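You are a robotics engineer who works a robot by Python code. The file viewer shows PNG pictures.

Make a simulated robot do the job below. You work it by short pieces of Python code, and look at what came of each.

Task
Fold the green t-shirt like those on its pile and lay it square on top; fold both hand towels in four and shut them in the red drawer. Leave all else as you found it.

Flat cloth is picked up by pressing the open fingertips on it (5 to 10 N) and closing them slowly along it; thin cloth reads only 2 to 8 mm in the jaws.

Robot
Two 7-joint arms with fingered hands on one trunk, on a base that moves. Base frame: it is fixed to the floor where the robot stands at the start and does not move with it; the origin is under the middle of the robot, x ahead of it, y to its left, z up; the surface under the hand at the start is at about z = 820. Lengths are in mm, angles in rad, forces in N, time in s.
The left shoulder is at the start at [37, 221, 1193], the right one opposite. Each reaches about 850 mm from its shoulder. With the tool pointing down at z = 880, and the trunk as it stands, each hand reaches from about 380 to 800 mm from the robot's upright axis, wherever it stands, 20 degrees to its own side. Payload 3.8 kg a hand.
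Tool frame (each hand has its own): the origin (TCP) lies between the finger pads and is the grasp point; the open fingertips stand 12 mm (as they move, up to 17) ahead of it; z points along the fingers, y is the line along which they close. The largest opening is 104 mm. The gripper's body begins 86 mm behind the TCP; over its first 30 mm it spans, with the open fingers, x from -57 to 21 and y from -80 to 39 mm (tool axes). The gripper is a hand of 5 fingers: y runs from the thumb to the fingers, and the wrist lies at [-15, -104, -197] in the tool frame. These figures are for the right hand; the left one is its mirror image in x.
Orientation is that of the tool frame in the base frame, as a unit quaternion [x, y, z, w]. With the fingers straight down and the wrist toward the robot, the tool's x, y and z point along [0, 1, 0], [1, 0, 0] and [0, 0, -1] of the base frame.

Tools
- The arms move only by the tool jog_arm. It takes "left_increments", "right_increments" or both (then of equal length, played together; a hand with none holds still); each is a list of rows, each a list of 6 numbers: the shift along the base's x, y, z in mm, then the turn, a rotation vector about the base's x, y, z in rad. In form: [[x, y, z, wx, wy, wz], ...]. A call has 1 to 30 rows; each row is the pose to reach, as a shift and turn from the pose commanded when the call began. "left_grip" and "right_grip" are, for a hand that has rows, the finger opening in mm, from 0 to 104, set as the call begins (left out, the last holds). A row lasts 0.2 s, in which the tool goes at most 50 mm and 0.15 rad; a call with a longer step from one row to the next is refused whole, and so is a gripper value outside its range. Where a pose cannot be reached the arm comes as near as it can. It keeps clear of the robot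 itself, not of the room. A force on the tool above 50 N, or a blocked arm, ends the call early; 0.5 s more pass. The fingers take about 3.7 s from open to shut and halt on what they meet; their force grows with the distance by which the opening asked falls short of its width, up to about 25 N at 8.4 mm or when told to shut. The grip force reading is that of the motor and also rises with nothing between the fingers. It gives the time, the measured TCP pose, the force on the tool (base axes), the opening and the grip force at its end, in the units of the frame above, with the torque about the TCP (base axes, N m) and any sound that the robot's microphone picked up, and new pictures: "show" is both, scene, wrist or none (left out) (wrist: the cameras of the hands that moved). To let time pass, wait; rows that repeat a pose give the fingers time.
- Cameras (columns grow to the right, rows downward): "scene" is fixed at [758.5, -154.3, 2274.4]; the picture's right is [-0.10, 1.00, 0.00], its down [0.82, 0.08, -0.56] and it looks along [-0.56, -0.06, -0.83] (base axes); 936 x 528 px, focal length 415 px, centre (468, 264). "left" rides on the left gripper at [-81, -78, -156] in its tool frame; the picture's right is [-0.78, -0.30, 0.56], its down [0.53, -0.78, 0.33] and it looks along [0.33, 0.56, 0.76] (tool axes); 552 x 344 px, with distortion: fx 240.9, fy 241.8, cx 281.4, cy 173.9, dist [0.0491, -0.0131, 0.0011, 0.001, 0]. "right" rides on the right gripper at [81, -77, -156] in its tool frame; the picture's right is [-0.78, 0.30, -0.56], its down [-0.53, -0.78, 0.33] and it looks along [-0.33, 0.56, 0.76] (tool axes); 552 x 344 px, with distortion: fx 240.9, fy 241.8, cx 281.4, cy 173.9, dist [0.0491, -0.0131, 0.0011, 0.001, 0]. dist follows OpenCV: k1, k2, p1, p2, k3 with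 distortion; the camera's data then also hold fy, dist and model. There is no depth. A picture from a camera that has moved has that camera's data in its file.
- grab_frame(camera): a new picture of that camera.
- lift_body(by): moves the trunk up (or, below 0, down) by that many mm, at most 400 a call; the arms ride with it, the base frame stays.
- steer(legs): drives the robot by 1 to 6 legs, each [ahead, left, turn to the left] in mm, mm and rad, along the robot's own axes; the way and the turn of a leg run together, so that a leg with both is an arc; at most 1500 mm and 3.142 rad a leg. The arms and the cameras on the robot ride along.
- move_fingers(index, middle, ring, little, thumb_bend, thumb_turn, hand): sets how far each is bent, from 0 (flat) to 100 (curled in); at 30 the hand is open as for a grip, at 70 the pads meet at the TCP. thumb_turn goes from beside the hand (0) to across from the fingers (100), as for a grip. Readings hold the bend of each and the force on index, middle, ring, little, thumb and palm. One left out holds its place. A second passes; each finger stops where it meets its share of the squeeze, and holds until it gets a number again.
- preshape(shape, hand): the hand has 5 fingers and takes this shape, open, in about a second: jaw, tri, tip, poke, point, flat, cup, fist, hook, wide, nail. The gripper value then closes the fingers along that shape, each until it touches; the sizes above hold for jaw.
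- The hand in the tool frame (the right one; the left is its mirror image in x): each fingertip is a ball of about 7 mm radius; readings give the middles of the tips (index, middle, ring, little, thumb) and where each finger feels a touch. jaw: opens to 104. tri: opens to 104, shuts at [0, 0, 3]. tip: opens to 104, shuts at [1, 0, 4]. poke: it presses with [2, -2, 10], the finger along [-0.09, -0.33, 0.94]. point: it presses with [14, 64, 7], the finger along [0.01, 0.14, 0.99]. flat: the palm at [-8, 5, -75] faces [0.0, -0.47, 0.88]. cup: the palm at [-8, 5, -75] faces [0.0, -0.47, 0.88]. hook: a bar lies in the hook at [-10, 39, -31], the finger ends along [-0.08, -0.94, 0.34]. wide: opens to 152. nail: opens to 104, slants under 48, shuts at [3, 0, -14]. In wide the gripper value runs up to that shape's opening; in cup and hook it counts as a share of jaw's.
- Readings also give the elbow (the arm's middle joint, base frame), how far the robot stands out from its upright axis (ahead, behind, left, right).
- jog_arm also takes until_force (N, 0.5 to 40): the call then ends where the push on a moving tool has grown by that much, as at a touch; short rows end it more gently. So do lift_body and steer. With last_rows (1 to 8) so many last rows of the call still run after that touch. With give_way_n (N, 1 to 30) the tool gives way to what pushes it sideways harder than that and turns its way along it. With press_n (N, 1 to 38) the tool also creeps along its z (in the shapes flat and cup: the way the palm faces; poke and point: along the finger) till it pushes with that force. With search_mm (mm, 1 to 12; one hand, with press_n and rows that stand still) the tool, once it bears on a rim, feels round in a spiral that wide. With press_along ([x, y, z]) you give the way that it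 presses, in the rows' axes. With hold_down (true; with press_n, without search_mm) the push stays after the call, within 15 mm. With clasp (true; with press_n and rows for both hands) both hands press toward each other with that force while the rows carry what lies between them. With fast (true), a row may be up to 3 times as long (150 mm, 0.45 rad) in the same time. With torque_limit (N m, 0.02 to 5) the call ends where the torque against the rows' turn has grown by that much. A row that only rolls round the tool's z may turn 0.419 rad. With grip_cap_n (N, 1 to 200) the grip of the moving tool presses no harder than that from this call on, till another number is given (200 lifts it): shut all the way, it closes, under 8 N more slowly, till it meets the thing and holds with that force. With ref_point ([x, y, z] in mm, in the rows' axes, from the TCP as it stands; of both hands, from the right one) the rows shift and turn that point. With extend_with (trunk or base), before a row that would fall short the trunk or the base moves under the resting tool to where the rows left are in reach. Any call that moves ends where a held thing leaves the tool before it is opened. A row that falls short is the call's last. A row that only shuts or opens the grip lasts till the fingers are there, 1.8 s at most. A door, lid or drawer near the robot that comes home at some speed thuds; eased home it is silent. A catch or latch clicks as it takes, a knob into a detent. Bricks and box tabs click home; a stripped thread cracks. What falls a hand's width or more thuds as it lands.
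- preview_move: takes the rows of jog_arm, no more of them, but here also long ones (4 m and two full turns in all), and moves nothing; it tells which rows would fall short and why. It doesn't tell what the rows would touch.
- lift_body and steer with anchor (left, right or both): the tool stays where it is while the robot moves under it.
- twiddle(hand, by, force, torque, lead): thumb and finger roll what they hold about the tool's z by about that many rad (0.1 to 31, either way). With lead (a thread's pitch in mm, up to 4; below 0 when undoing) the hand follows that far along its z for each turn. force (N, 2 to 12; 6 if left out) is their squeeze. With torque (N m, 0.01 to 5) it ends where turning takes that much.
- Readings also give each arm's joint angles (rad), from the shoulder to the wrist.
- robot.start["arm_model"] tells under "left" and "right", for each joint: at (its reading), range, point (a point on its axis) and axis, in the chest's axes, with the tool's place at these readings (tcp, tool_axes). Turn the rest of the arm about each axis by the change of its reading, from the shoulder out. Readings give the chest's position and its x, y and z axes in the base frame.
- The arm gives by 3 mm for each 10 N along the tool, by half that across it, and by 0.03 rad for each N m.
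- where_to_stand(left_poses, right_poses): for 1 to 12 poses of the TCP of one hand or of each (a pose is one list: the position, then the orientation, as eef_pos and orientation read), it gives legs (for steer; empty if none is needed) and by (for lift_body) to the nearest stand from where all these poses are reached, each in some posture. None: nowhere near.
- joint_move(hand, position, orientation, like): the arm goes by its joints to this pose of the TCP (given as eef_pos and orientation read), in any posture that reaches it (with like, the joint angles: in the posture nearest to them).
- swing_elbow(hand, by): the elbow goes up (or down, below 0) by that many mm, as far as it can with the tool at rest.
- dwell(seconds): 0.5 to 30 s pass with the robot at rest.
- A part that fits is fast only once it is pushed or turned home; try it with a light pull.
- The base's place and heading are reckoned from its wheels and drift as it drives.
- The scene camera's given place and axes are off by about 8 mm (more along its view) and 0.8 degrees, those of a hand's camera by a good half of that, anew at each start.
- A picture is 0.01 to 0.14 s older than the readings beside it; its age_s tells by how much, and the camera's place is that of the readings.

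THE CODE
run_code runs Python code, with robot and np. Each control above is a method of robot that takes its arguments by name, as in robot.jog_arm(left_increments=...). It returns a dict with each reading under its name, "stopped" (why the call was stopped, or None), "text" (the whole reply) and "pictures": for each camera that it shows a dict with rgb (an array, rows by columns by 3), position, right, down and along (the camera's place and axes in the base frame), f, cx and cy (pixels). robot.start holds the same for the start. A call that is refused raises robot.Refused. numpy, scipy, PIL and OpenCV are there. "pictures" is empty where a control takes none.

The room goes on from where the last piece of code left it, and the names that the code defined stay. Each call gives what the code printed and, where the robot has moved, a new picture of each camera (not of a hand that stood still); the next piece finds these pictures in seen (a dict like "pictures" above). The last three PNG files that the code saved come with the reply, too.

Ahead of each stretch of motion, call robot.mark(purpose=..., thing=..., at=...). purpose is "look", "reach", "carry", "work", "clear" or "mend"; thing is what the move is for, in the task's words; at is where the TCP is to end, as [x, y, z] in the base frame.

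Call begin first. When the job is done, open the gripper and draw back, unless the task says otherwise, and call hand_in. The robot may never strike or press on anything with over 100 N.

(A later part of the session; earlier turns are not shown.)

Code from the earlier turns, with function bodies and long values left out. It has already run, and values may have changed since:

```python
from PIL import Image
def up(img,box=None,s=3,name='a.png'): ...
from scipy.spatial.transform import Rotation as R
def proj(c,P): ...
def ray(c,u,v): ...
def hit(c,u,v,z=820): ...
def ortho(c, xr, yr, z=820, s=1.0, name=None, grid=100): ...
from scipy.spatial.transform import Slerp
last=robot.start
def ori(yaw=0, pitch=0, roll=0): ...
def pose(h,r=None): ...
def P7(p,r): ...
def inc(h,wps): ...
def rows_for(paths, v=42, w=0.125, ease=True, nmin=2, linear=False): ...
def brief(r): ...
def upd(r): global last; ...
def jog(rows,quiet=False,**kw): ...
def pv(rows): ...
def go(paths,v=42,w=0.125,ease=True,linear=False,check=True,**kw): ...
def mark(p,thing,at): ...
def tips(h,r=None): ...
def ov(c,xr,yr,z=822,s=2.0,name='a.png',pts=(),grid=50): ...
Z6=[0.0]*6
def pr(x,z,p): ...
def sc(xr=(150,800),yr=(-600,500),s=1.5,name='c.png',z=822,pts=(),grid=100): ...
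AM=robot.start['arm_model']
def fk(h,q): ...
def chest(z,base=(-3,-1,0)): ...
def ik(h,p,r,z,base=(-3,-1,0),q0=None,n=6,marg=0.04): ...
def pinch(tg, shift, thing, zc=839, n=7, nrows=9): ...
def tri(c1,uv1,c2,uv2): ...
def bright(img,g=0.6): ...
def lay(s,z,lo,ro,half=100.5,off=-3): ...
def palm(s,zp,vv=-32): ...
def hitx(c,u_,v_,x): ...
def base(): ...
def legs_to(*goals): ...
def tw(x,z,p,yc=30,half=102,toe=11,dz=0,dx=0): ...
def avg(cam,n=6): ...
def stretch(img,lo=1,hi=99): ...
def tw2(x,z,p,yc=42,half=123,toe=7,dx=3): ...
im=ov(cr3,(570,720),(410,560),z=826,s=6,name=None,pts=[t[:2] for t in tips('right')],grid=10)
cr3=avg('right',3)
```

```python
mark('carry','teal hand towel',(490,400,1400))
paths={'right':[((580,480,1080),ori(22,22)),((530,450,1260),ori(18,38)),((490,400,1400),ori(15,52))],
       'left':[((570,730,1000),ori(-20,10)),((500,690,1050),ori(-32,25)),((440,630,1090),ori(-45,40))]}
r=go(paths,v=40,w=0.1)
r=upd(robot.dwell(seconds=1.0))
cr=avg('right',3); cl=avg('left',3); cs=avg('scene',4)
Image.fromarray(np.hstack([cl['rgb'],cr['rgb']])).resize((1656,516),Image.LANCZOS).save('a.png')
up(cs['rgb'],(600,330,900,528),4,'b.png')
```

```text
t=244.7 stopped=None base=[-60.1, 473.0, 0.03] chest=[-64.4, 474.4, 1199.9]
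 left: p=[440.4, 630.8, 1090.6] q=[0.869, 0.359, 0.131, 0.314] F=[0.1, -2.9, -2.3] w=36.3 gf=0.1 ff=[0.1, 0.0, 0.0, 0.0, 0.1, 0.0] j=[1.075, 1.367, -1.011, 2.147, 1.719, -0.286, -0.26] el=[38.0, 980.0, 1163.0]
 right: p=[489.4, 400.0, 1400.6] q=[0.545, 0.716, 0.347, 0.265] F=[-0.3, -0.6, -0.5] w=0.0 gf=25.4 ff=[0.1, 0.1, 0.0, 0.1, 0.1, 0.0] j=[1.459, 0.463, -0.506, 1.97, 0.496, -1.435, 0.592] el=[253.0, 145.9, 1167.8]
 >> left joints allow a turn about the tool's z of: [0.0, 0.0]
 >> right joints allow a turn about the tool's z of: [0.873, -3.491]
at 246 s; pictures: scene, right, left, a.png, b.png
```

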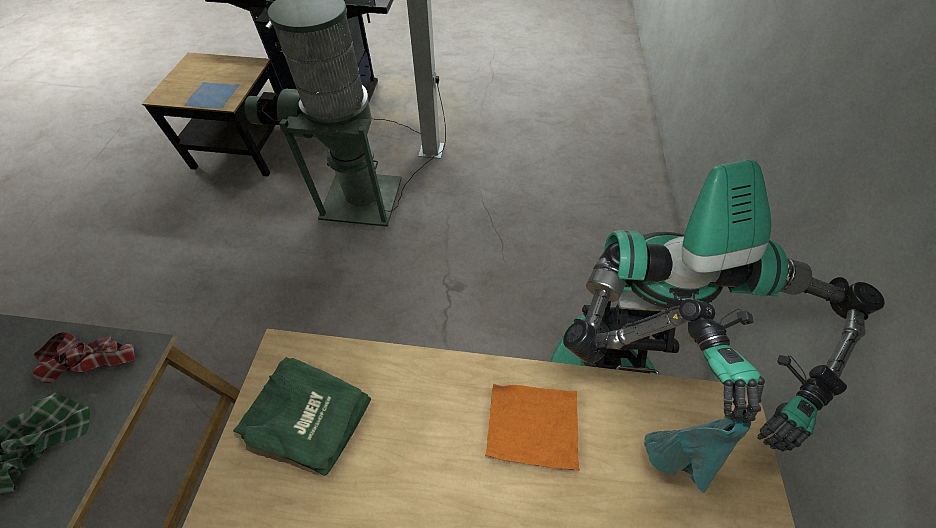

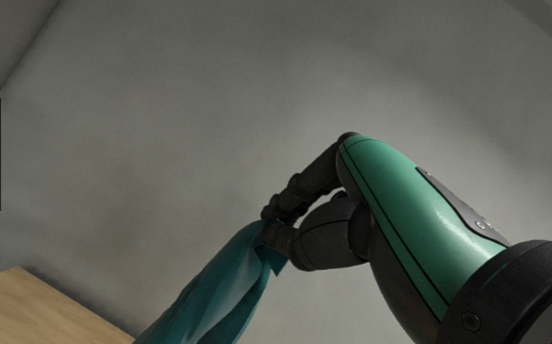

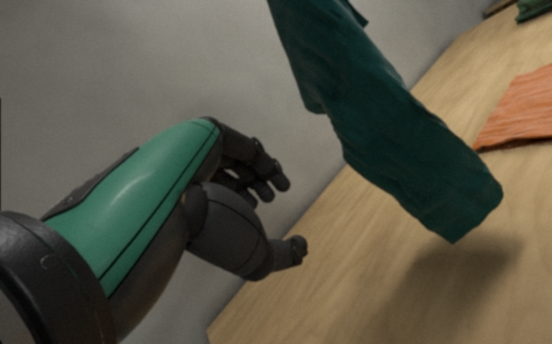

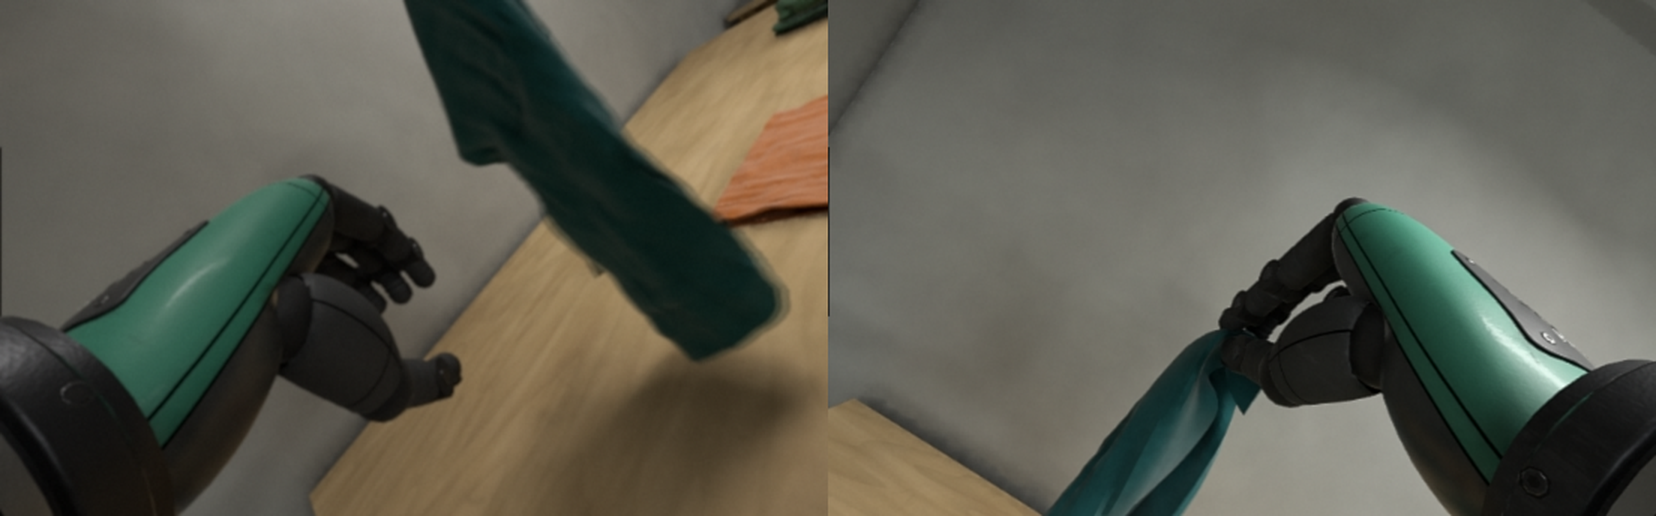

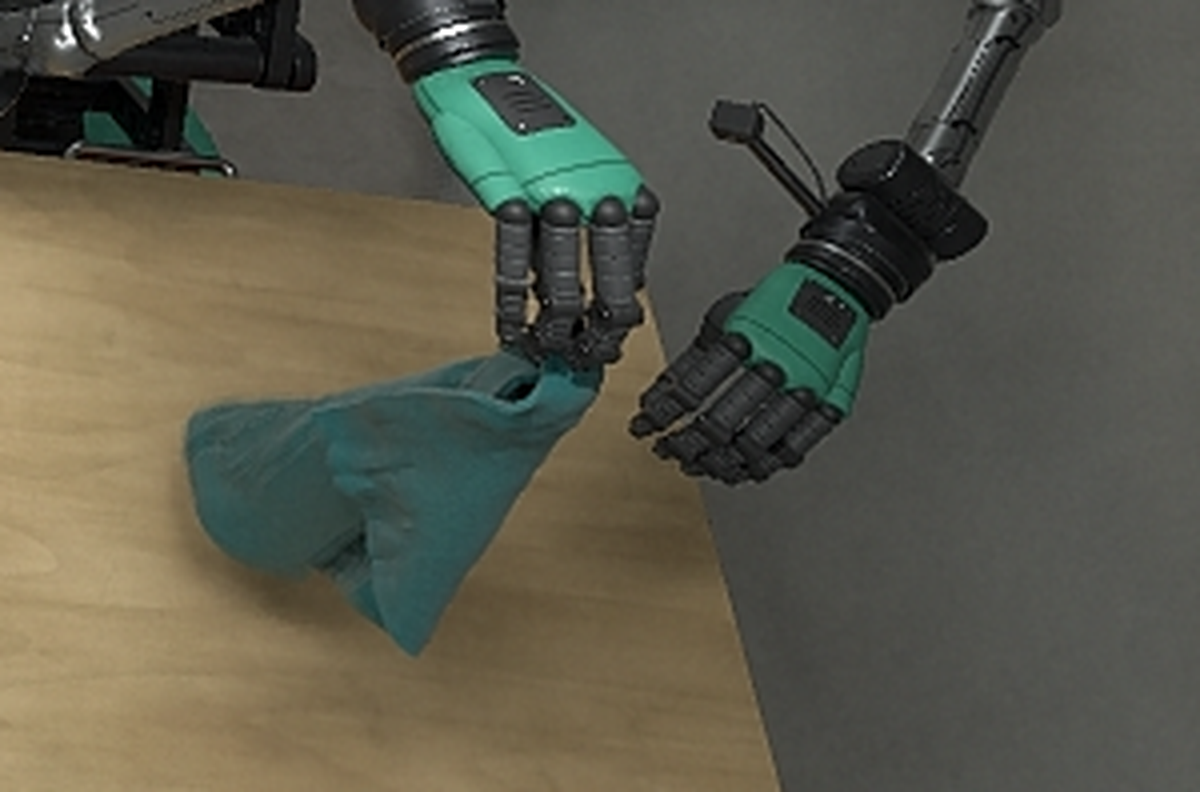

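```python
cr=avg('right',4); cl=avg('left',6); cs=avg('scene',8)
G1={'l':cl,'r':cr,'s':cs}
def gam(im,g=0.6): return (255*(im/255.)**g).astype(np.uint8)
up(gam(cl['rgb'],0.5),(230,0,552,300),4,'a.png')
up(gam(cs['rgb'],0.7),(630,390,790,510),8,'b.png')
up(gam(cr['rgb'],0.5),(100,180,340,344),5,'c.png')
print(cl['position'],cl['along'])
```

```text
[ 271.5  685.9 1160.3] [ 0.8813 -0.4129 -0.2294]
at 249 s; pictures: a.png, b.png, c.png
```

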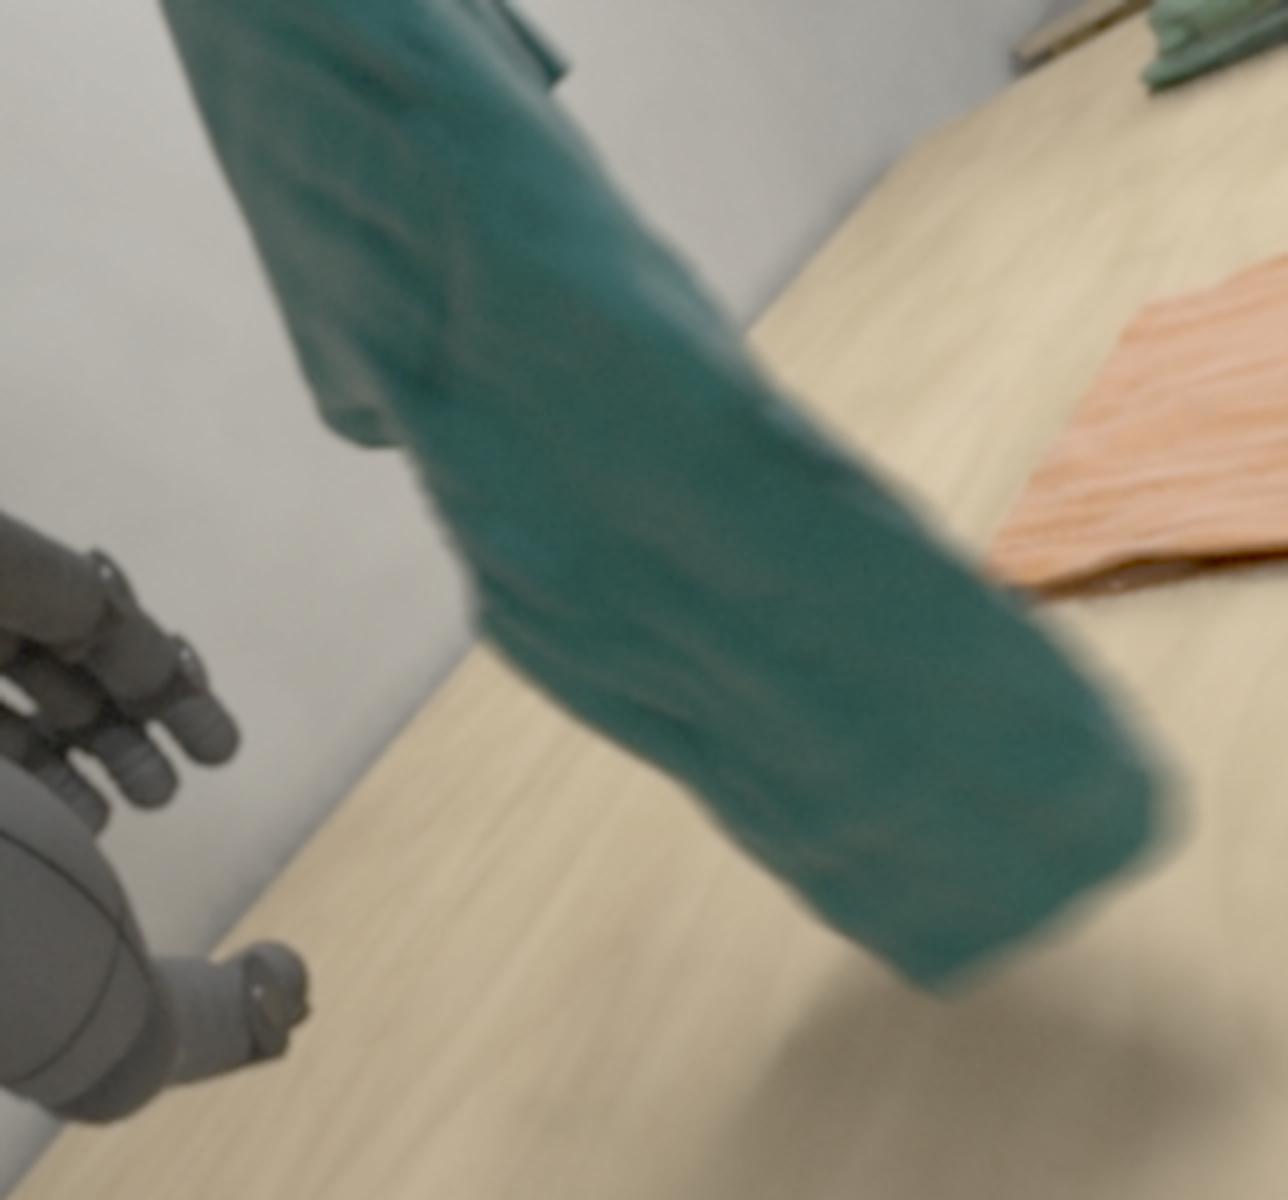

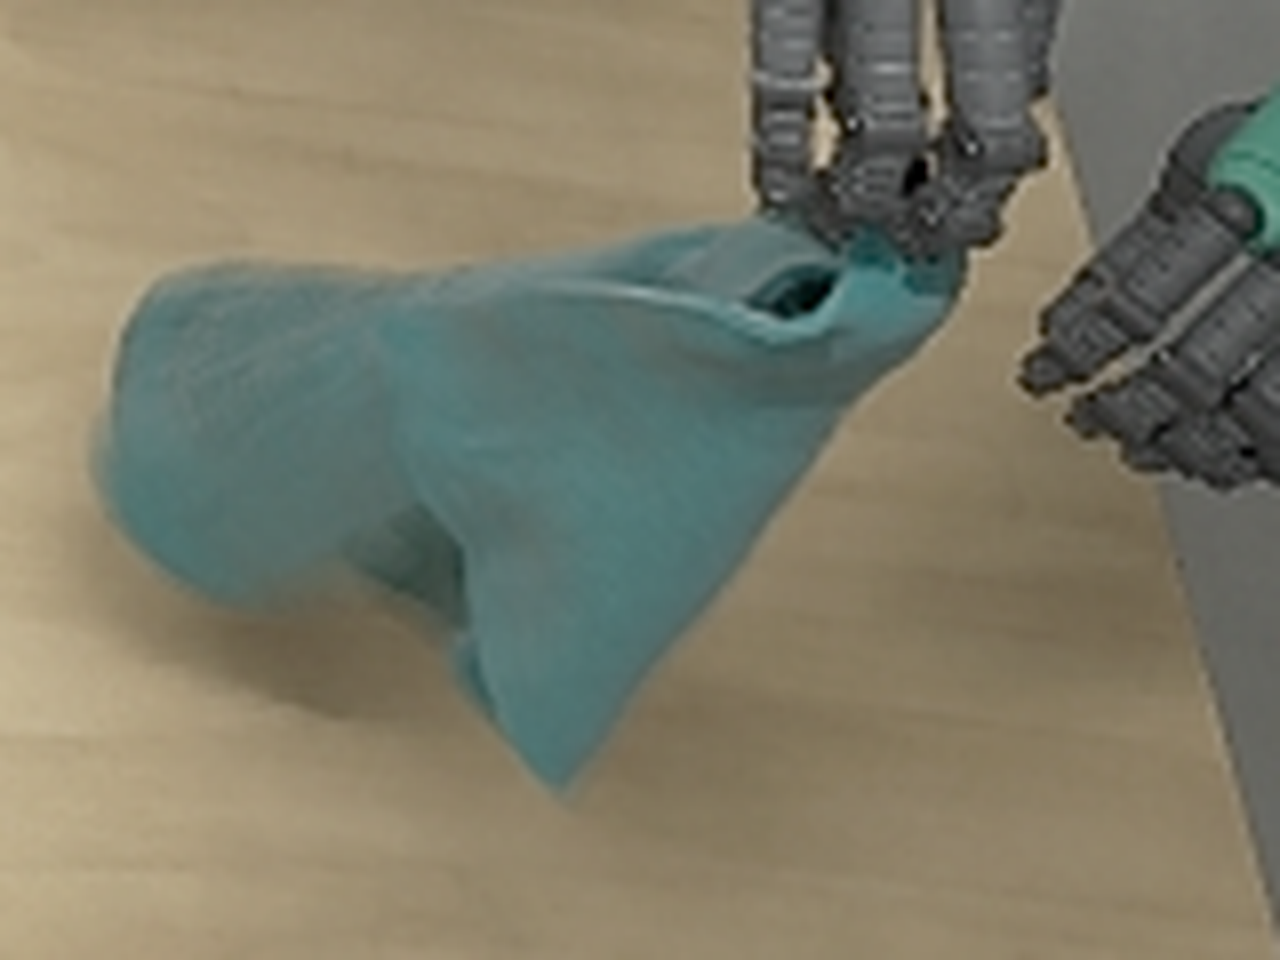

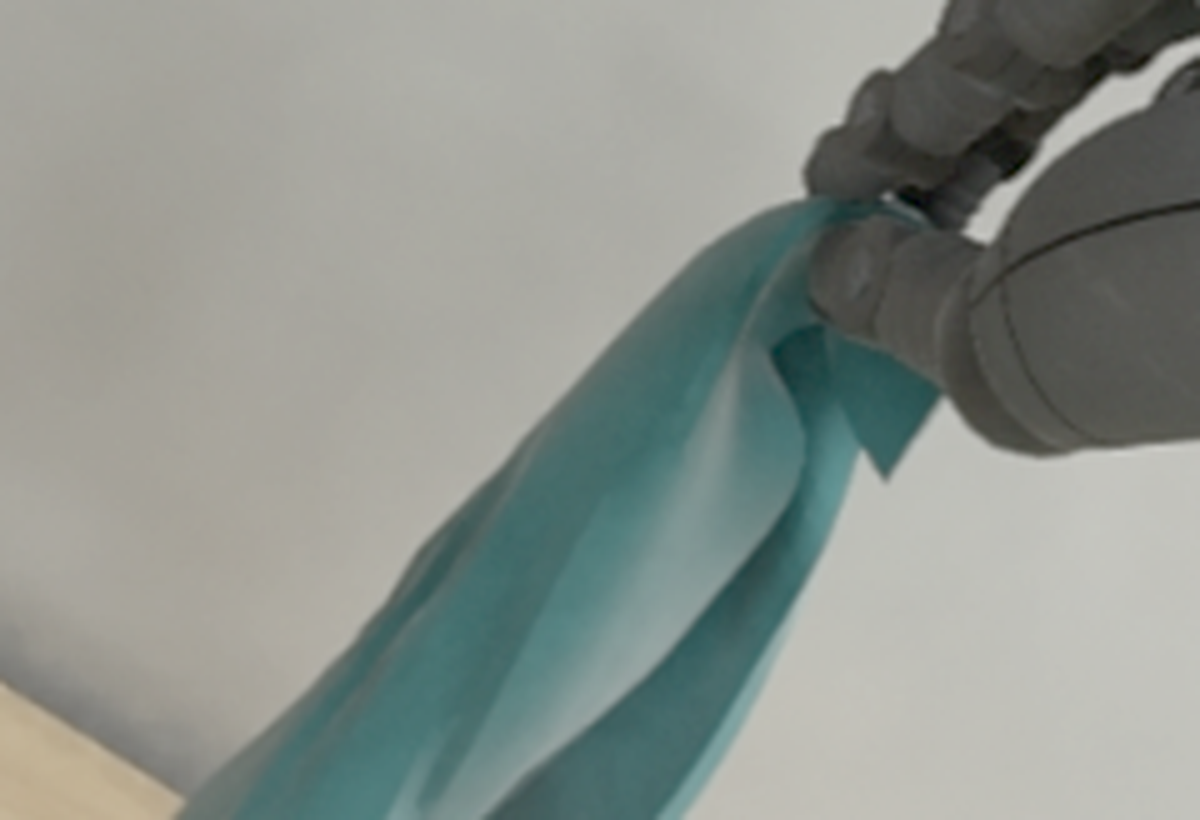

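```python
import time
time.sleep(1.5)
cl=avg('left',4); cs=avg('scene',4)
for uvl in [(313.7,106),(350,155),(465,249),(371,17.5)]:
    print(uvl,tri(cs,(700,489.7),cl,uvl))
    o=np.array(cl['position']); d=ray(cl,*uvl); d=d[1] if isinstance(d,tuple) else d
    # closest to the vertical axis under the grip
    t=np.dot(np.array([490,400])-o[:2],d[:2])/np.dot(d[:2],d[:2]); print('  near axis',(o+t*d).round())
up(gam(cl['rgb'],0.5),(230,0,552,300),4,'a.png')
up(gam(cs['rgb'],0.7),(630,390,790,510),8,'b.png')
```

```text
(313.7, 106) (array([ 594.,  405., 1118.]), 5.0)
  near axis [ 538.  456. 1126.]
(350, 155) (array([ 572.,  439., 1026.]), 21.3)
  near axis [ 538.  455. 1036.]
(465, 249) (array([509., 490., 867.]), 115.8)
  near axis [501. 410. 794.]
(371, 17.5) (array([ 552.,  340., 1176.]), 118.9)
  near axis [ 458.  380. 1167.]
at 252 s; pictures: a.png, b.png
```

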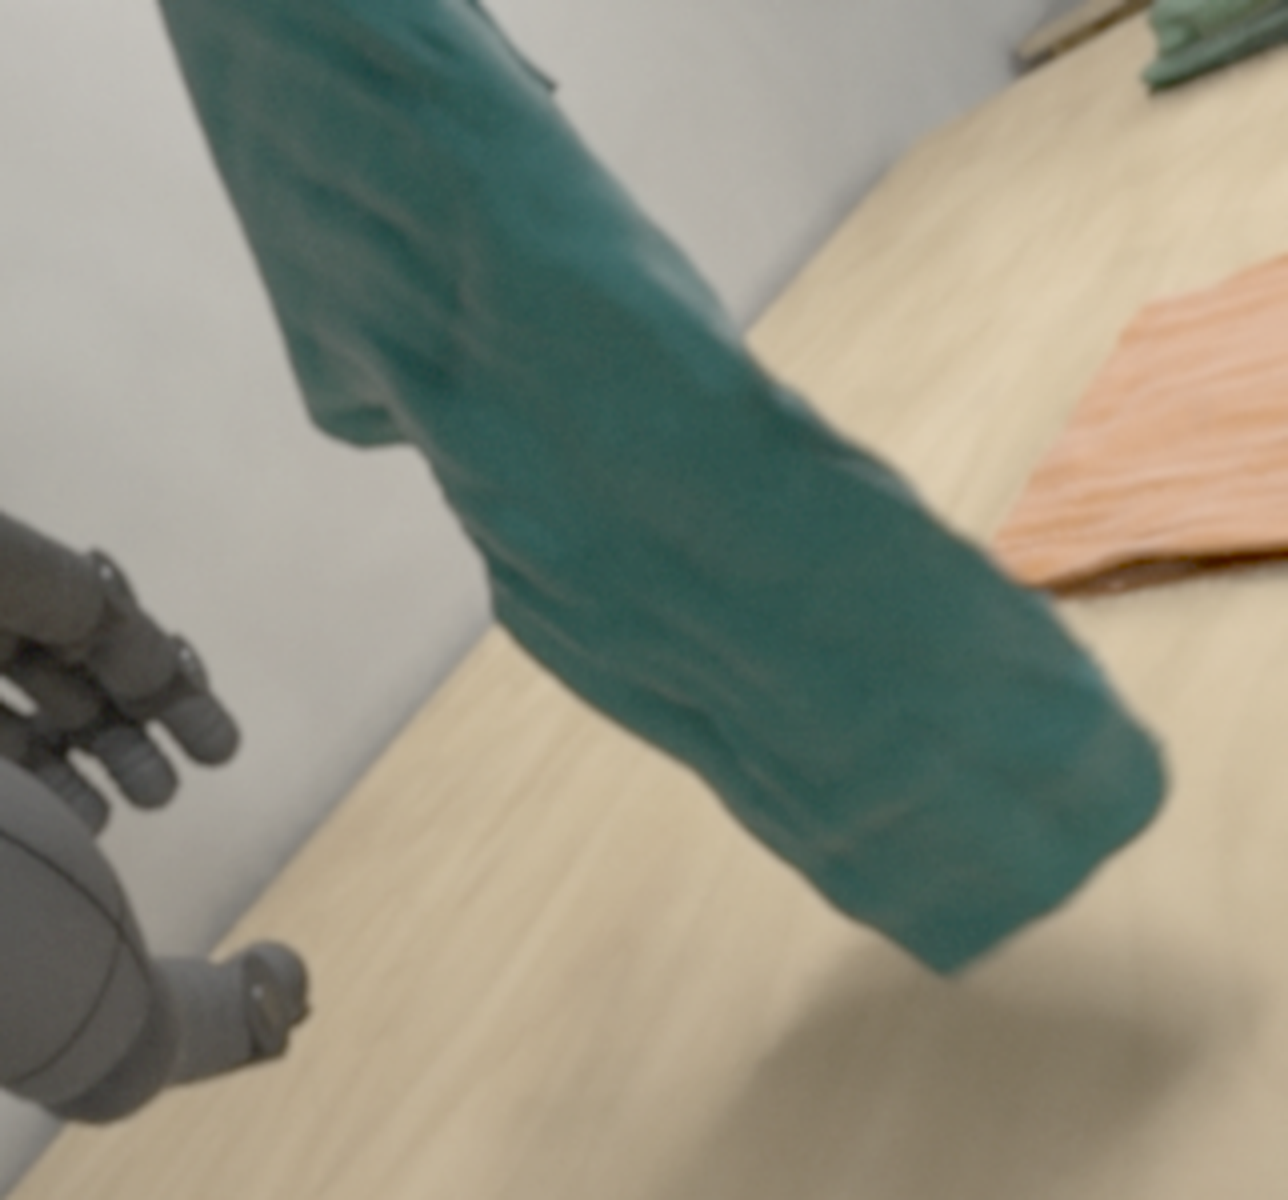

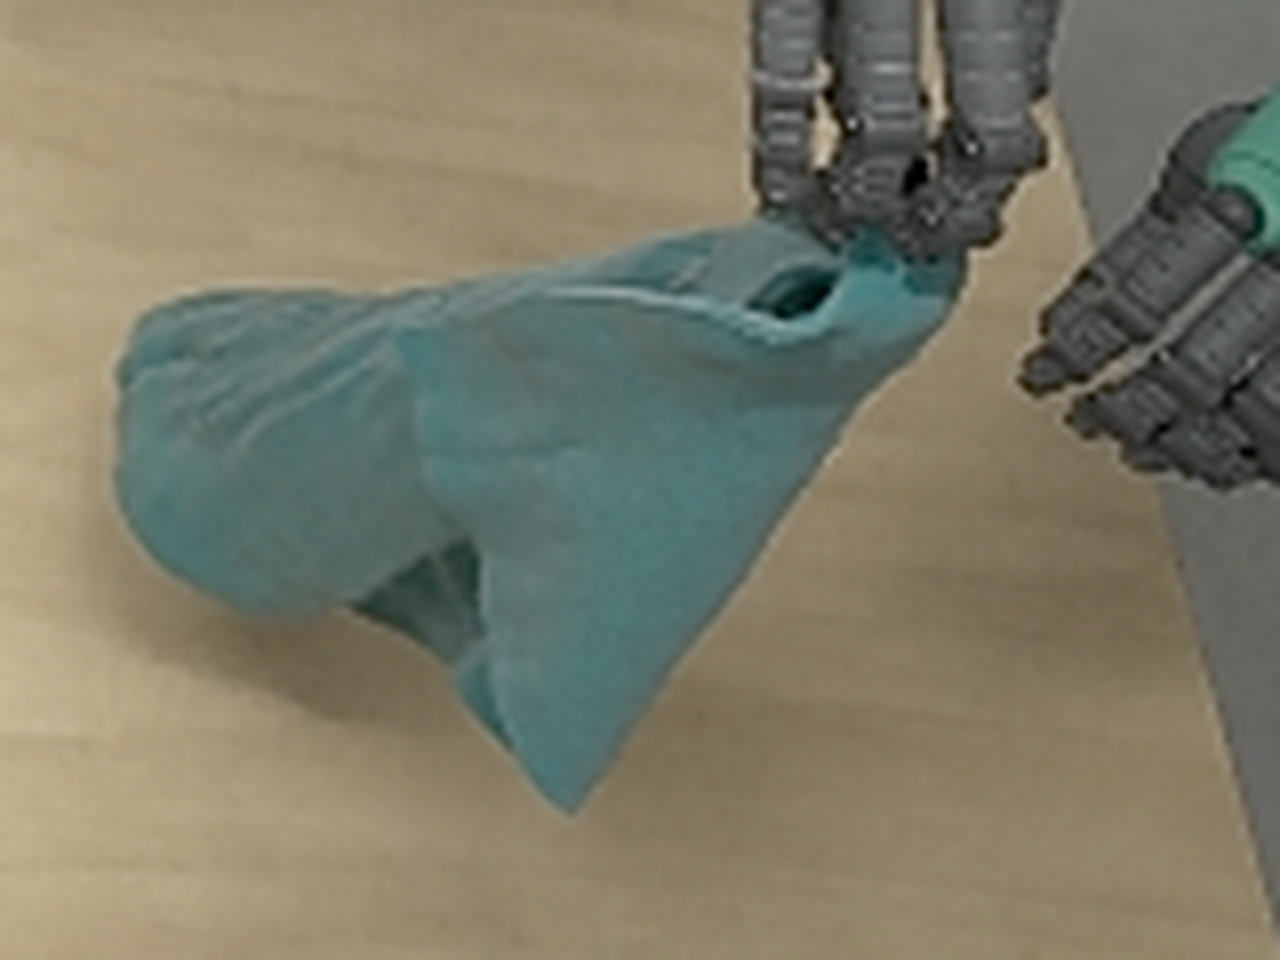

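```python
print(tri(cs,(679.4,431.3),cl,(368.7,22)))
print(tri(cs,(701.3,491.8),cl,(309,106)))
print(tri(cs,(674,466),cl,(353,153)))
for uv in [(730,433),(715,428.5),(699,426.5),(688,428),(683,449),(690,458),(691,473)]:
    print(uv,[hit(cs,*uv,z).round() for z in (1350,1250,1200,1150,1120)])
print(proj(cs,np.array(last['right_eef_pos'])), [np.round(proj(cs,t),1) for t in tips('right')], [np.round(proj(cs,t),1) for t in tips('left')])
```

```text
(array([ 473.,  358., 1165.]), 6.7)
(array([ 600.,  406., 1122.]), 8.0)
(array([ 543.,  411., 1020.]), 49.8)
(730, 433) [array([ 511.,  377., 1350.]), array([ 484.,  434., 1250.]), array([ 471.,  463., 1200.]), array([ 458.,  491., 1150.]), array([ 450.,  509., 1120.])]
(715, 428.5) [array([ 505.,  347., 1350.]), array([ 478.,  401., 1250.]), array([ 464.,  429., 1200.]), array([ 450.,  456., 1150.]), array([ 442.,  472., 1120.])]
(699, 426.5) [array([ 504.,  314., 1350.]), array([ 477.,  365., 1250.]), array([ 463.,  390., 1200.]), array([ 449.,  416., 1150.]), array([ 441.,  431., 1120.])]
(688, 428) [array([ 510.,  290., 1350.]), array([ 483.,  338., 1250.]), array([ 469.,  363., 1200.]), array([ 456.,  387., 1150.]), array([ 448.,  401., 1120.])]
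(683, 449) [array([ 553.,  272., 1350.]), array([ 531.,  318., 1250.]), array([ 520.,  341., 1200.]), array([ 509.,  364., 1150.]), array([ 502.,  378., 1120.])]
(690, 458) [array([ 569.,  283., 1350.]), array([ 549.,  330., 1250.]), array([ 538.,  354., 1200.]), array([ 528.,  378., 1150.]), array([ 522.,  392., 1120.])]
(691, 473) [array([ 597.,  279., 1350.]), array([ 580.,  326., 1250.]), array([ 571.,  350., 1200.]), array([ 562.,  373., 1150.]), array([ 557.,  387., 1120.])]
[752.14264982 417.70205582] [array([757.1, 420.2]), array([750.3, 421.9]), array([739.6, 420.1]), array([732.9, 416. ]), array([748.6, 417.1])] [array([766.4, 439.2]), array([773. , 444.9]), array([779.8, 448.9]), array([789.1, 451.4]), array([769.4, 433.7])]
at 252 s; pictures: none, as the robot has not moved
```

```python
print(np.array(AM['left']['range']).T); print(np.array(AM['right']['range']).T)
def shake(head,elev=0,roll=0):
    # left hand, index up, fingers along heading
    h,e=np.radians([head,elev]); z=np.array([np.cos(h)*np.cos(e),np.sin(h)*np.cos(e),np.sin(e)]); y=np.array([-np.sin(h),np.cos(h),0]); x=np.cross(y,z)
    return R.from_matrix(np.c_[x,y,z])*R.from_euler('z',roll,degrees=True)
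for yb,(xr,yr) in [(473,(490,400)),(473,(490,520)),(400,(490,480)),(473,(560,520)),(400,(540,500))]:
  for D in (0,-20,-40):
    Rz=R.from_euler('z',D,degrees=True)
    pB=np.array([xr,yr,1400])+Rz.apply([473+20-489,358+5-400,1185-1400])
    a=ik('left',pB,shake(13+D),1200,(-60,yb,0.03),q0=last['left_joint angles'],n=3)
    b=ik('right',(xr,yr,1400),ori(15+D,52),1200,(-60,yb,0.03),q0=last['right_joint angles'],n=3)
    print(yb,xr,yr,D,'L',a,'R',b)
```

```text
[[-1.15192 -0.40143 -2.56563  0.03491 -2.86234 -2.00713 -3.00197]
 [ 2.96706  2.56563  2.56563  2.51327  2.86234  2.00713  3.00197]]
[[-1.15192 -0.40143 -2.56563  0.03491 -2.86234 -2.00713 -3.00197]
 [ 2.96706  2.56563  2.56563  2.51327  2.86234  2.00713  3.00197]]
473 490 400 0 L (np.float64(43.6), array([ 1.11, -0.36, -1.16,  1.23,  2.19,  1.97, -0.39]), array([ 206.,  573., 1068.])) R (np.float64(0.0), array([ 1.53,  0.56, -0.61,  1.98,  0.55, -1.39,  0.7 ]), array([ 247.,  120., 1187.]))
473 490 400 -20 L (np.float64(0.0), array([ 0.98, -0.35, -1.09,  1.42,  2.15,  1.85, -0.49]), array([ 190.,  576., 1041.])) R (np.float64(0.0), array([ 1.71,  0.46, -0.85,  1.93,  0.27, -1.7 ,  0.9 ]), array([ 259.,  152., 1228.]))
473 490 400 -40 L (np.float64(0.0), array([ 0.73, -0.2 , -0.98,  1.82,  2.2 ,  1.48, -0.7 ]), array([155., 619., 980.])) R (np.float64(0.0), array([ 1.96,  0.35, -1.16,  1.74,  0.22, -1.97,  1.11]), array([ 256.,  187., 1291.]))
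473 490 520 0 L (np.float64(0.0), array([ 0.82, -0.36, -0.83,  1.45,  1.76,  1.84, -0.61]), array([ 167.,  578., 1011.])) R (np.float64(0.0), array([ 1.68,  0.28, -0.84,  1.81,  0.37, -1.45,  0.86]), array([ 273.,  201., 1222.]))
473 490 520 -20 L (np.float64(0.0), array([ 0.8 , -0.06, -0.95,  1.86,  2.12,  1.75, -0.67]), array([176., 661., 988.])) R (np.float64(0.0), array([ 1.81,  0.12, -0.99,  1.67,  0.14, -1.75,  0.99]), array([ 273.,  251., 1256.]))
473 490 520 -40 L (np.float64(0.0), array([ 0.81,  0.26, -0.96,  2.16,  2.51,  1.57, -0.63]), array([174., 753., 991.])) R (np.float64(0.0), array([ 1.7 , -0.23, -0.84,  1.37, -0.43, -1.92,  0.8 ]), array([ 261.,  349., 1226.]))
400 490 480 0 L (np.float64(0.0), array([ 0.81, -0.25, -0.83,  1.57,  1.82,  1.85, -0.65]), array([ 172.,  533., 1000.])) R (np.float64(0.0), array([ 1.75,  0.22, -0.92,  1.74,  0.35, -1.44,  0.92]), array([ 274.,  148., 1239.]))
400 490 480 -20 L (np.float64(0.0), array([ 0.86,  0.1 , -0.98,  1.96,  2.25,  1.81, -0.63]), array([188., 632., 998.])) R (np.float64(0.0), array([ 1.94,  0.08, -1.12,  1.57,  0.25, -1.73,  1.12]), array([ 264.,  192., 1288.]))
400 490 480 -40 L (np.float64(0.0), array([ 0.91,  0.45, -1.01,  2.23,  2.65,  1.6 , -0.51]), array([ 180.,  732., 1021.])) R (np.float64(0.0), array([ 1.78, -0.29, -0.9 ,  1.23, -0.35, -1.92,  0.9 ]), array([ 251.,  293., 1248.]))
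473 560 520 0 L (np.float64(0.0), array([ 1.08, -0.32, -0.86,  1.14,  2.05,  1.84, -0.42]), array([ 212.,  589., 1064.])) R (np.float64(0.0), array([ 1.68,  0.24, -0.85,  1.57,  0.35, -1.25,  0.78]), array([ 276.,  215., 1220.]))
473 560 520 -20 L (np.float64(0.0), array([ 0.91, -0.09, -0.88,  1.62,  2.21,  1.62, -0.57]), array([ 196.,  653., 1012.])) R (np.float64(0.0), array([ 1.68, -0.01, -0.82,  1.43, -0.07, -1.54,  0.83]), array([ 276.,  287., 1220.]))
473 560 520 -40 L (np.float64(0.0), array([ 0.93,  0.25, -0.94,  1.93,  2.6 ,  1.43, -0.55]), array([ 197.,  751., 1016.])) R (np.float64(0.0), array([ 1.73, -0.27, -0.79,  1.09, -0.44, -1.7 ,  0.87]), array([ 256.,  359., 1236.]))
400 540 500 0 L (np.float64(0.0), array([ 0.93, -0.19, -0.8 ,  1.44,  1.97,  1.81, -0.56]), array([ 198.,  552., 1022.])) R (np.float64(0.0), array([ 1.69,  0.09, -0.86,  1.52,  0.25, -1.31,  0.82]), array([ 278.,  186., 1224.]))
400 540 500 -20 L (np.float64(0.0), array([ 0.84,  0.07, -0.85,  1.84,  2.26,  1.63, -0.63]), array([185., 627., 994.])) R (np.float64(0.0), array([ 1.94, -0.01, -1.14,  1.33,  0.21, -1.57,  1.1 ]), array([ 262.,  218., 1287.]))
400 540 500 -40 L (np.float64(0.0), array([ 0.96,  0.49, -0.96,  2.1 ,  2.73,  1.47, -0.47]), array([ 185.,  744., 1035.])) R (np.float64(0.0), array([ 1.89, -0.36, -0.95,  0.91, -0.26, -1.74,  1.01]), array([ 236.,  313., 1272.]))
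at 252 s; pictures: none, as the robot has not moved
```

```python
D=-23; Rz=R.from_euler('z',D,degrees=True); pR=np.array([545,520,1400])
pB=pR+Rz.apply([473-489,358+5-400,1165-1400]); print(pB)
oL=shake(13+D,-8); pre=pB+[0,0,20]-oL.apply([0,0,95]); print(pre)
p0,r0=pose('left'); sl=Slerp([0,1],R.concatenate([r0,oL])); print(np.degrees((oL*r0.inv()).magnitude()))
paths={'right':[((520,455,1400),ori(5,52)),(pR,ori(15+D,52))],'left':[((410,590,1140),sl(0.5)),(pre,oL)]}
rows=rows_for(paths,v=25,w=0.12); r=pv(rows); print({k:v for k,v in r.items() if k!='text'})
```

```text
[ 515.81487059  492.19301848 1165.        ]
[ 423.16862178  508.5290518  1198.22144459]
116.66663904795118
19 rows: left hand would fall short: row 8, 9, 10, 11, 12, 13, 14, 15 (row 8: joint 4 at its end (1 is at the shoulder); short by 4.0 mm and 0.052 rad; another posture of the arm reaches the last pose; with extend_with the robot looks for a place from which the rows are in reach)
{'stopped': None, 'left hand would fall short': 'row 8, 9, 10, 11, 12, 13, 14, 15 (row 8: joint 4 at its end (1 is at the shoulder); short by 4.0 mm and 0.052 rad; another posture of the arm reaches the last pose; with extend_with the robot looks for a place from which the rows are in reach)', 'left fingertips at the last pose, as now bent (base frame)': [[432.0, 532.0, 1204.0], [429.0, 532.0, 1187.0], [423.0, 534.0, 1170.0], [410.0, 539.0, 1158.0], [421.0, 482.0, 1198.0]], 'right fingertips at the last pose, as now bent (base frame)': [[552.0, 526.0, 1400.0], [551.0, 509.0, 1402.0], [540.0, 492.0, 1400.0], [530.0, 479.0, 1409.0], [541.0, 520.0, 1391.0]], 'pictures': {}}
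at 254 s; pictures: scene
```

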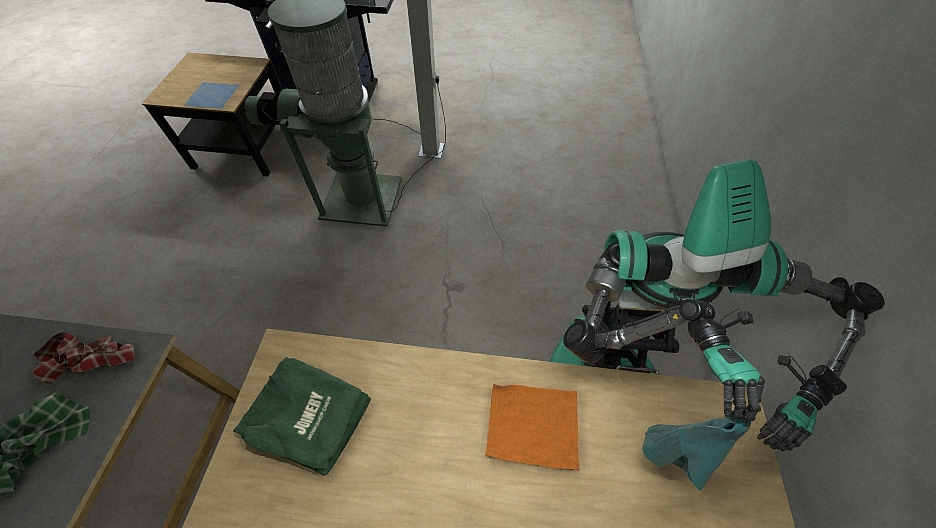

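```python
D=-23; Rz=R.from_euler('z',D,degrees=True); pR=np.array([595,505,1400])
pB=pR+Rz.apply([473-489,358+5-400,1165-1400]); print(pB)
oL=shake(13+D,-8); pre=pB+[0,0,20]-oL.apply([0,0,95]); print(pre)
p0,r0=pose('left'); sl=Slerp([0,1],R.concatenate([r0,oL]))
paths={'right':[((555,430,1400),ori(5,52)),(pR,ori(15+D,52))],'left':[((470,575,1125),sl(0.45)),(pre,oL)]}
rows=rows_for(paths,v=25,w=0.12); r=pv(rows)
```

```text
[ 565.81487059  477.19301848 1165.        ]
[ 473.16862178  493.5290518  1198.22144459]
19 rows: every row is in reach
at 257 s; pictures: scene
```

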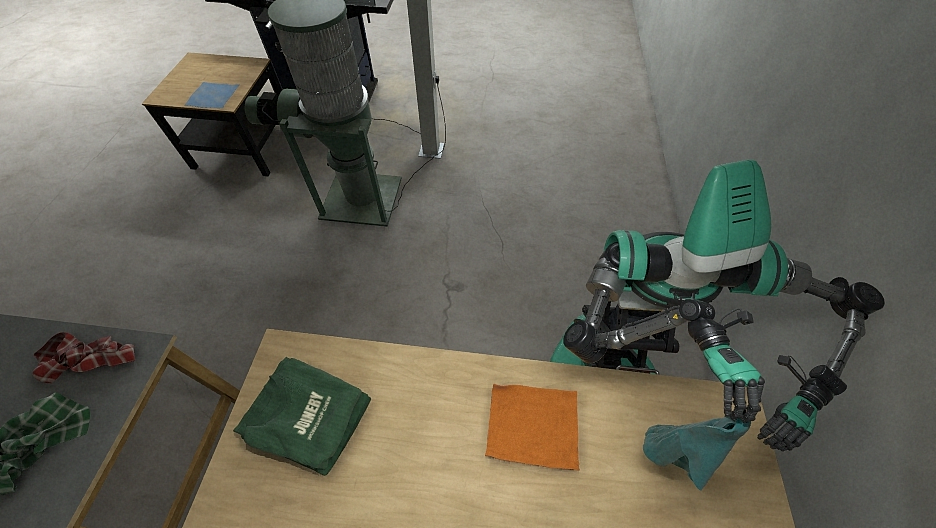

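```python
mark('reach','teal hand towel',pB+[0,0,20])
r=jog(rows,left_grip=32)
time.sleep(2); 
```

```text
t=260.9 stopped=None base=[-60.1, 473.0, 0.03] chest=[-64.4, 474.5, 1200.3]
 left: p=[473.3, 493.2, 1197.8] q=[0.066, 0.753, -0.056, 0.653] F=[-1.8, -4.6, -2.0] w=33.7 gf=0.1 ff=[0.0, 0.0, 0.1, 0.1, 0.0, 0.1] j=[0.733, -0.154, -0.822, 1.944, -0.997, -1.716, 2.21] el=[156.9, 635.9, 981.0]
 right: p=[595.2, 505.0, 1400.3] q=[0.679, 0.588, 0.287, 0.332] F=[-0.3, -0.3, -0.3] w=0.0 gf=24.8 ff=[0.0, 0.0, 0.0, 0.0, 0.1, 0.1] j=[1.717, -0.005, -0.857, 1.276, -0.065, -1.459, 0.867] el=[271.1, 287.1, 1233.0]
 >> left joints allow a turn about the tool's z of: [3.84, -0.349]
 >> right joints allow a turn about the tool's z of: [0.524, -1.745]
at 261 s; pictures: scene, right, left
```

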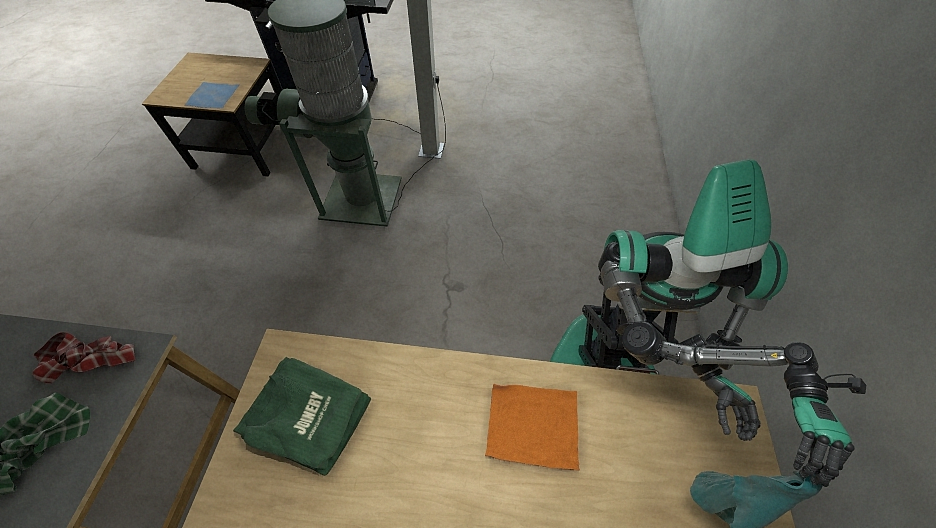

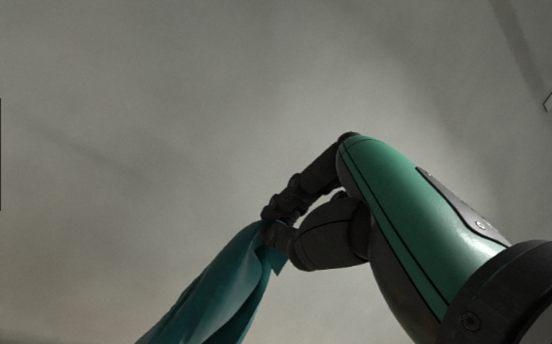

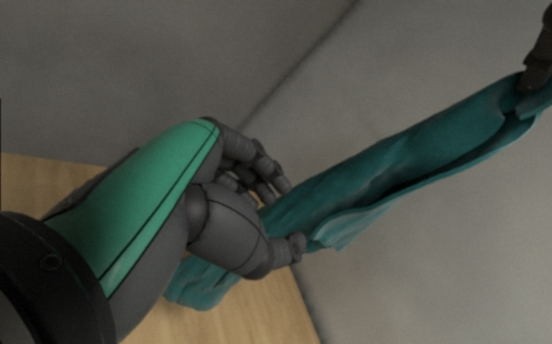

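```python
time.sleep(2)
cl=avg('left',4); cs=avg('scene',4); cr=avg('right',2)
up(gam(cl['rgb'],0.55),None,2.7,'a.png')
up(gam(cs['rgb'],0.7),(640,380,840,528),7,'b.png')
```

```text
at 264 s; pictures: a.png, b.png
```

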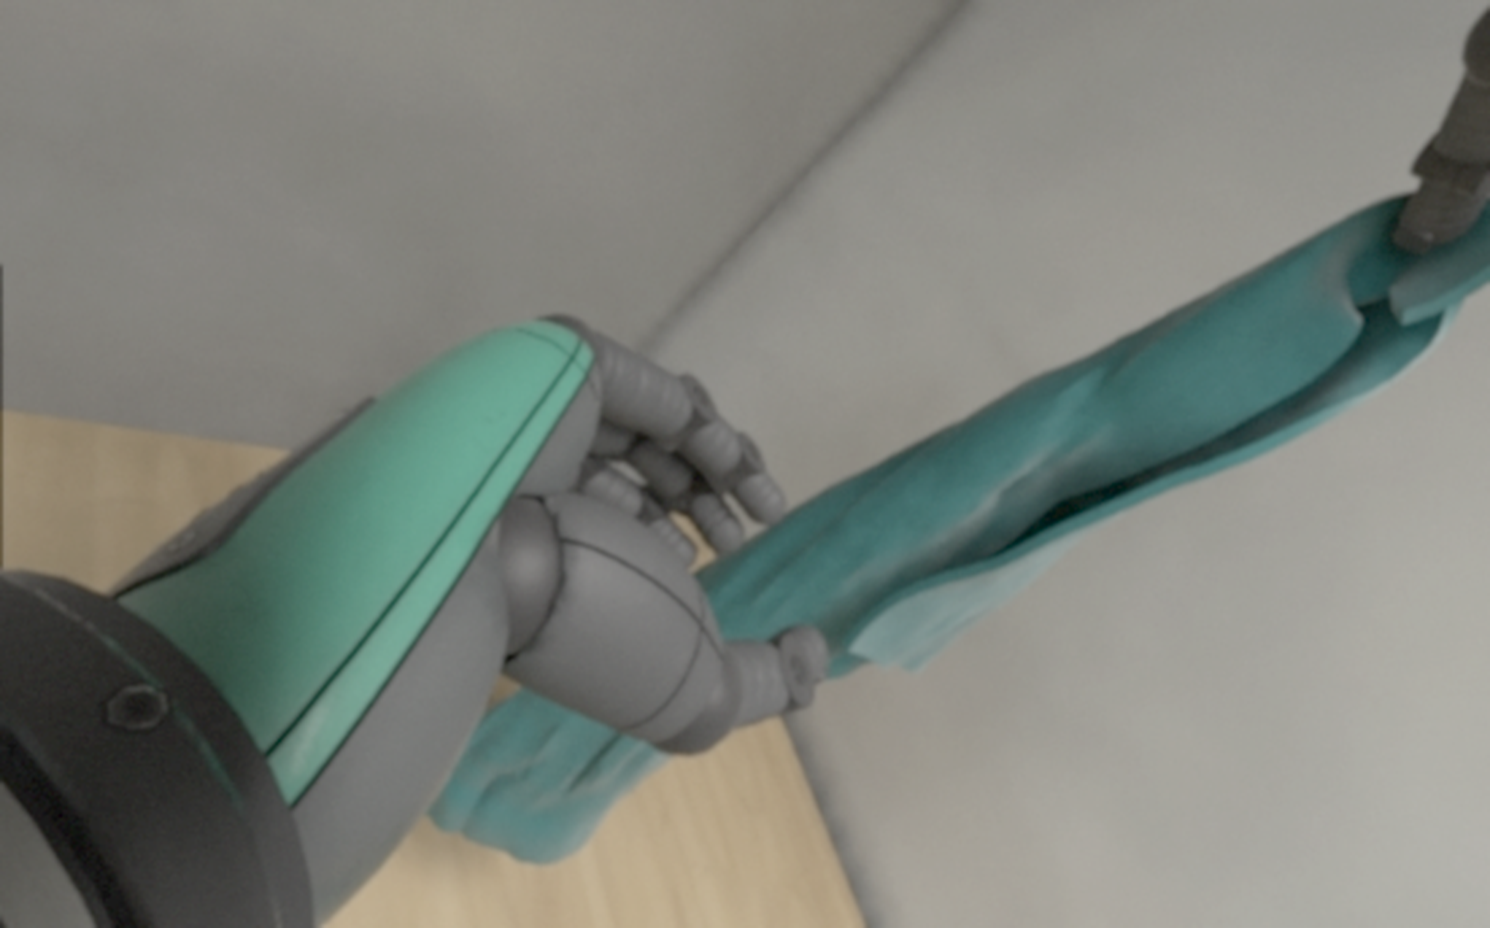

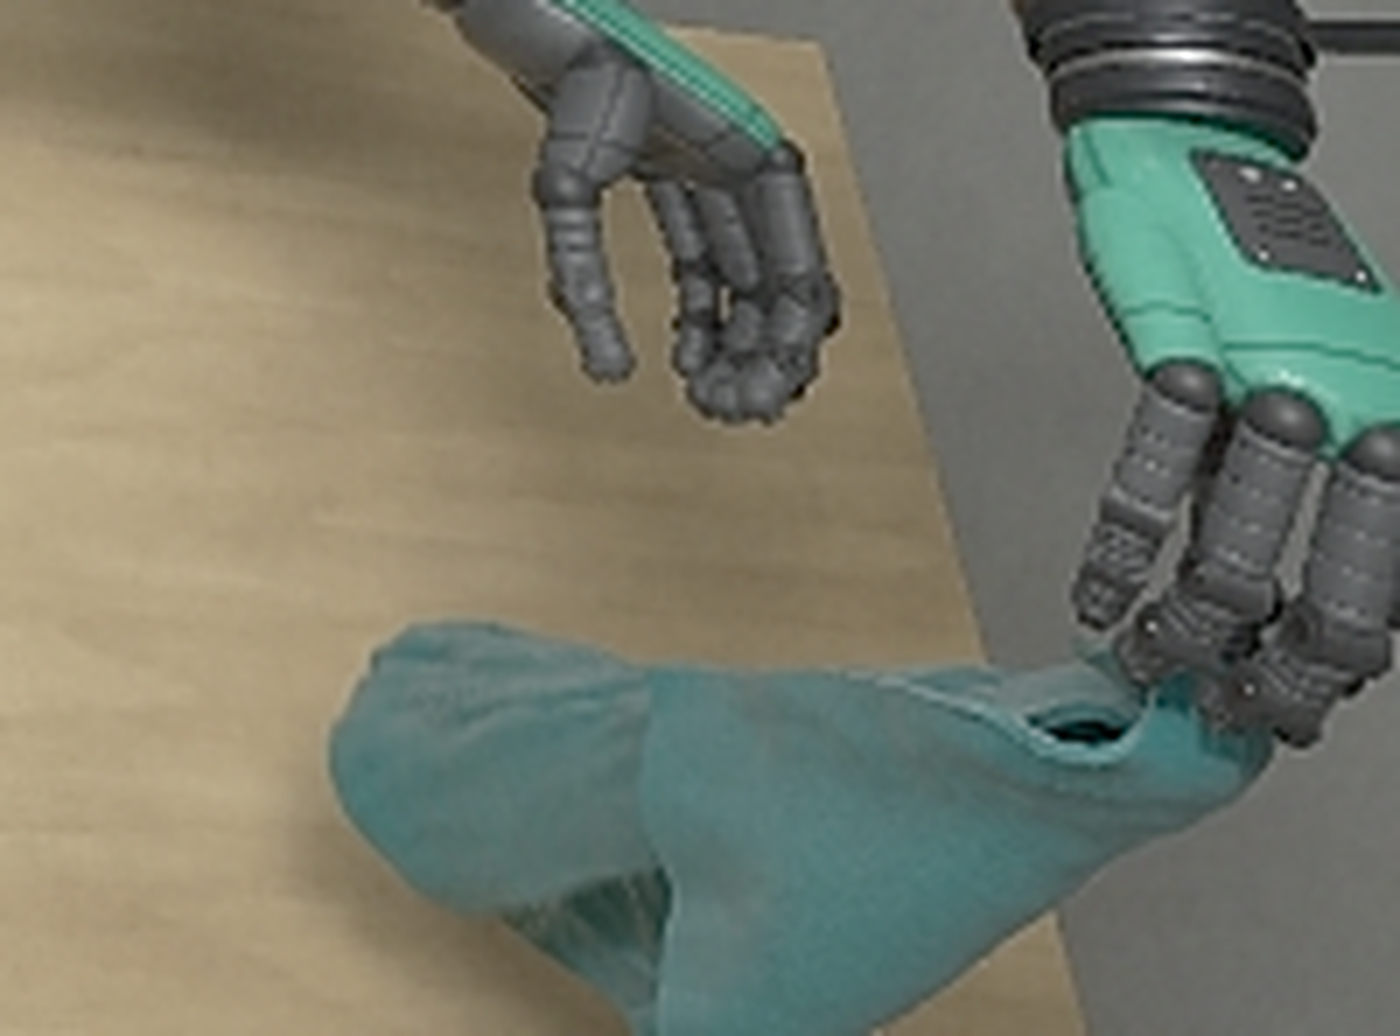

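```python
cl=avg('left',4); cs=avg('scene',4)
th=tips('left')[4]; print('thumb',th,proj(cs,th),'seen (726.9,431.1)', 'left cam',proj(cl,th), proj(cl,tips('left')[0]))
up(gam(cl['rgb'],0.55),(260,150,440,290),8,'a.png')
up(gam(cs['rgb'],0.7),(700,410,830,510),10,'b.png')
```

```text
thumb [ 471.88935948  469.38690931 1197.67036497] [732.34140353 433.85271291] seen (726.9,431.1) left cam [293.25703356 247.58623479] [280.91169706 191.77439692]
at 266 s; pictures: a.png, b.png
```

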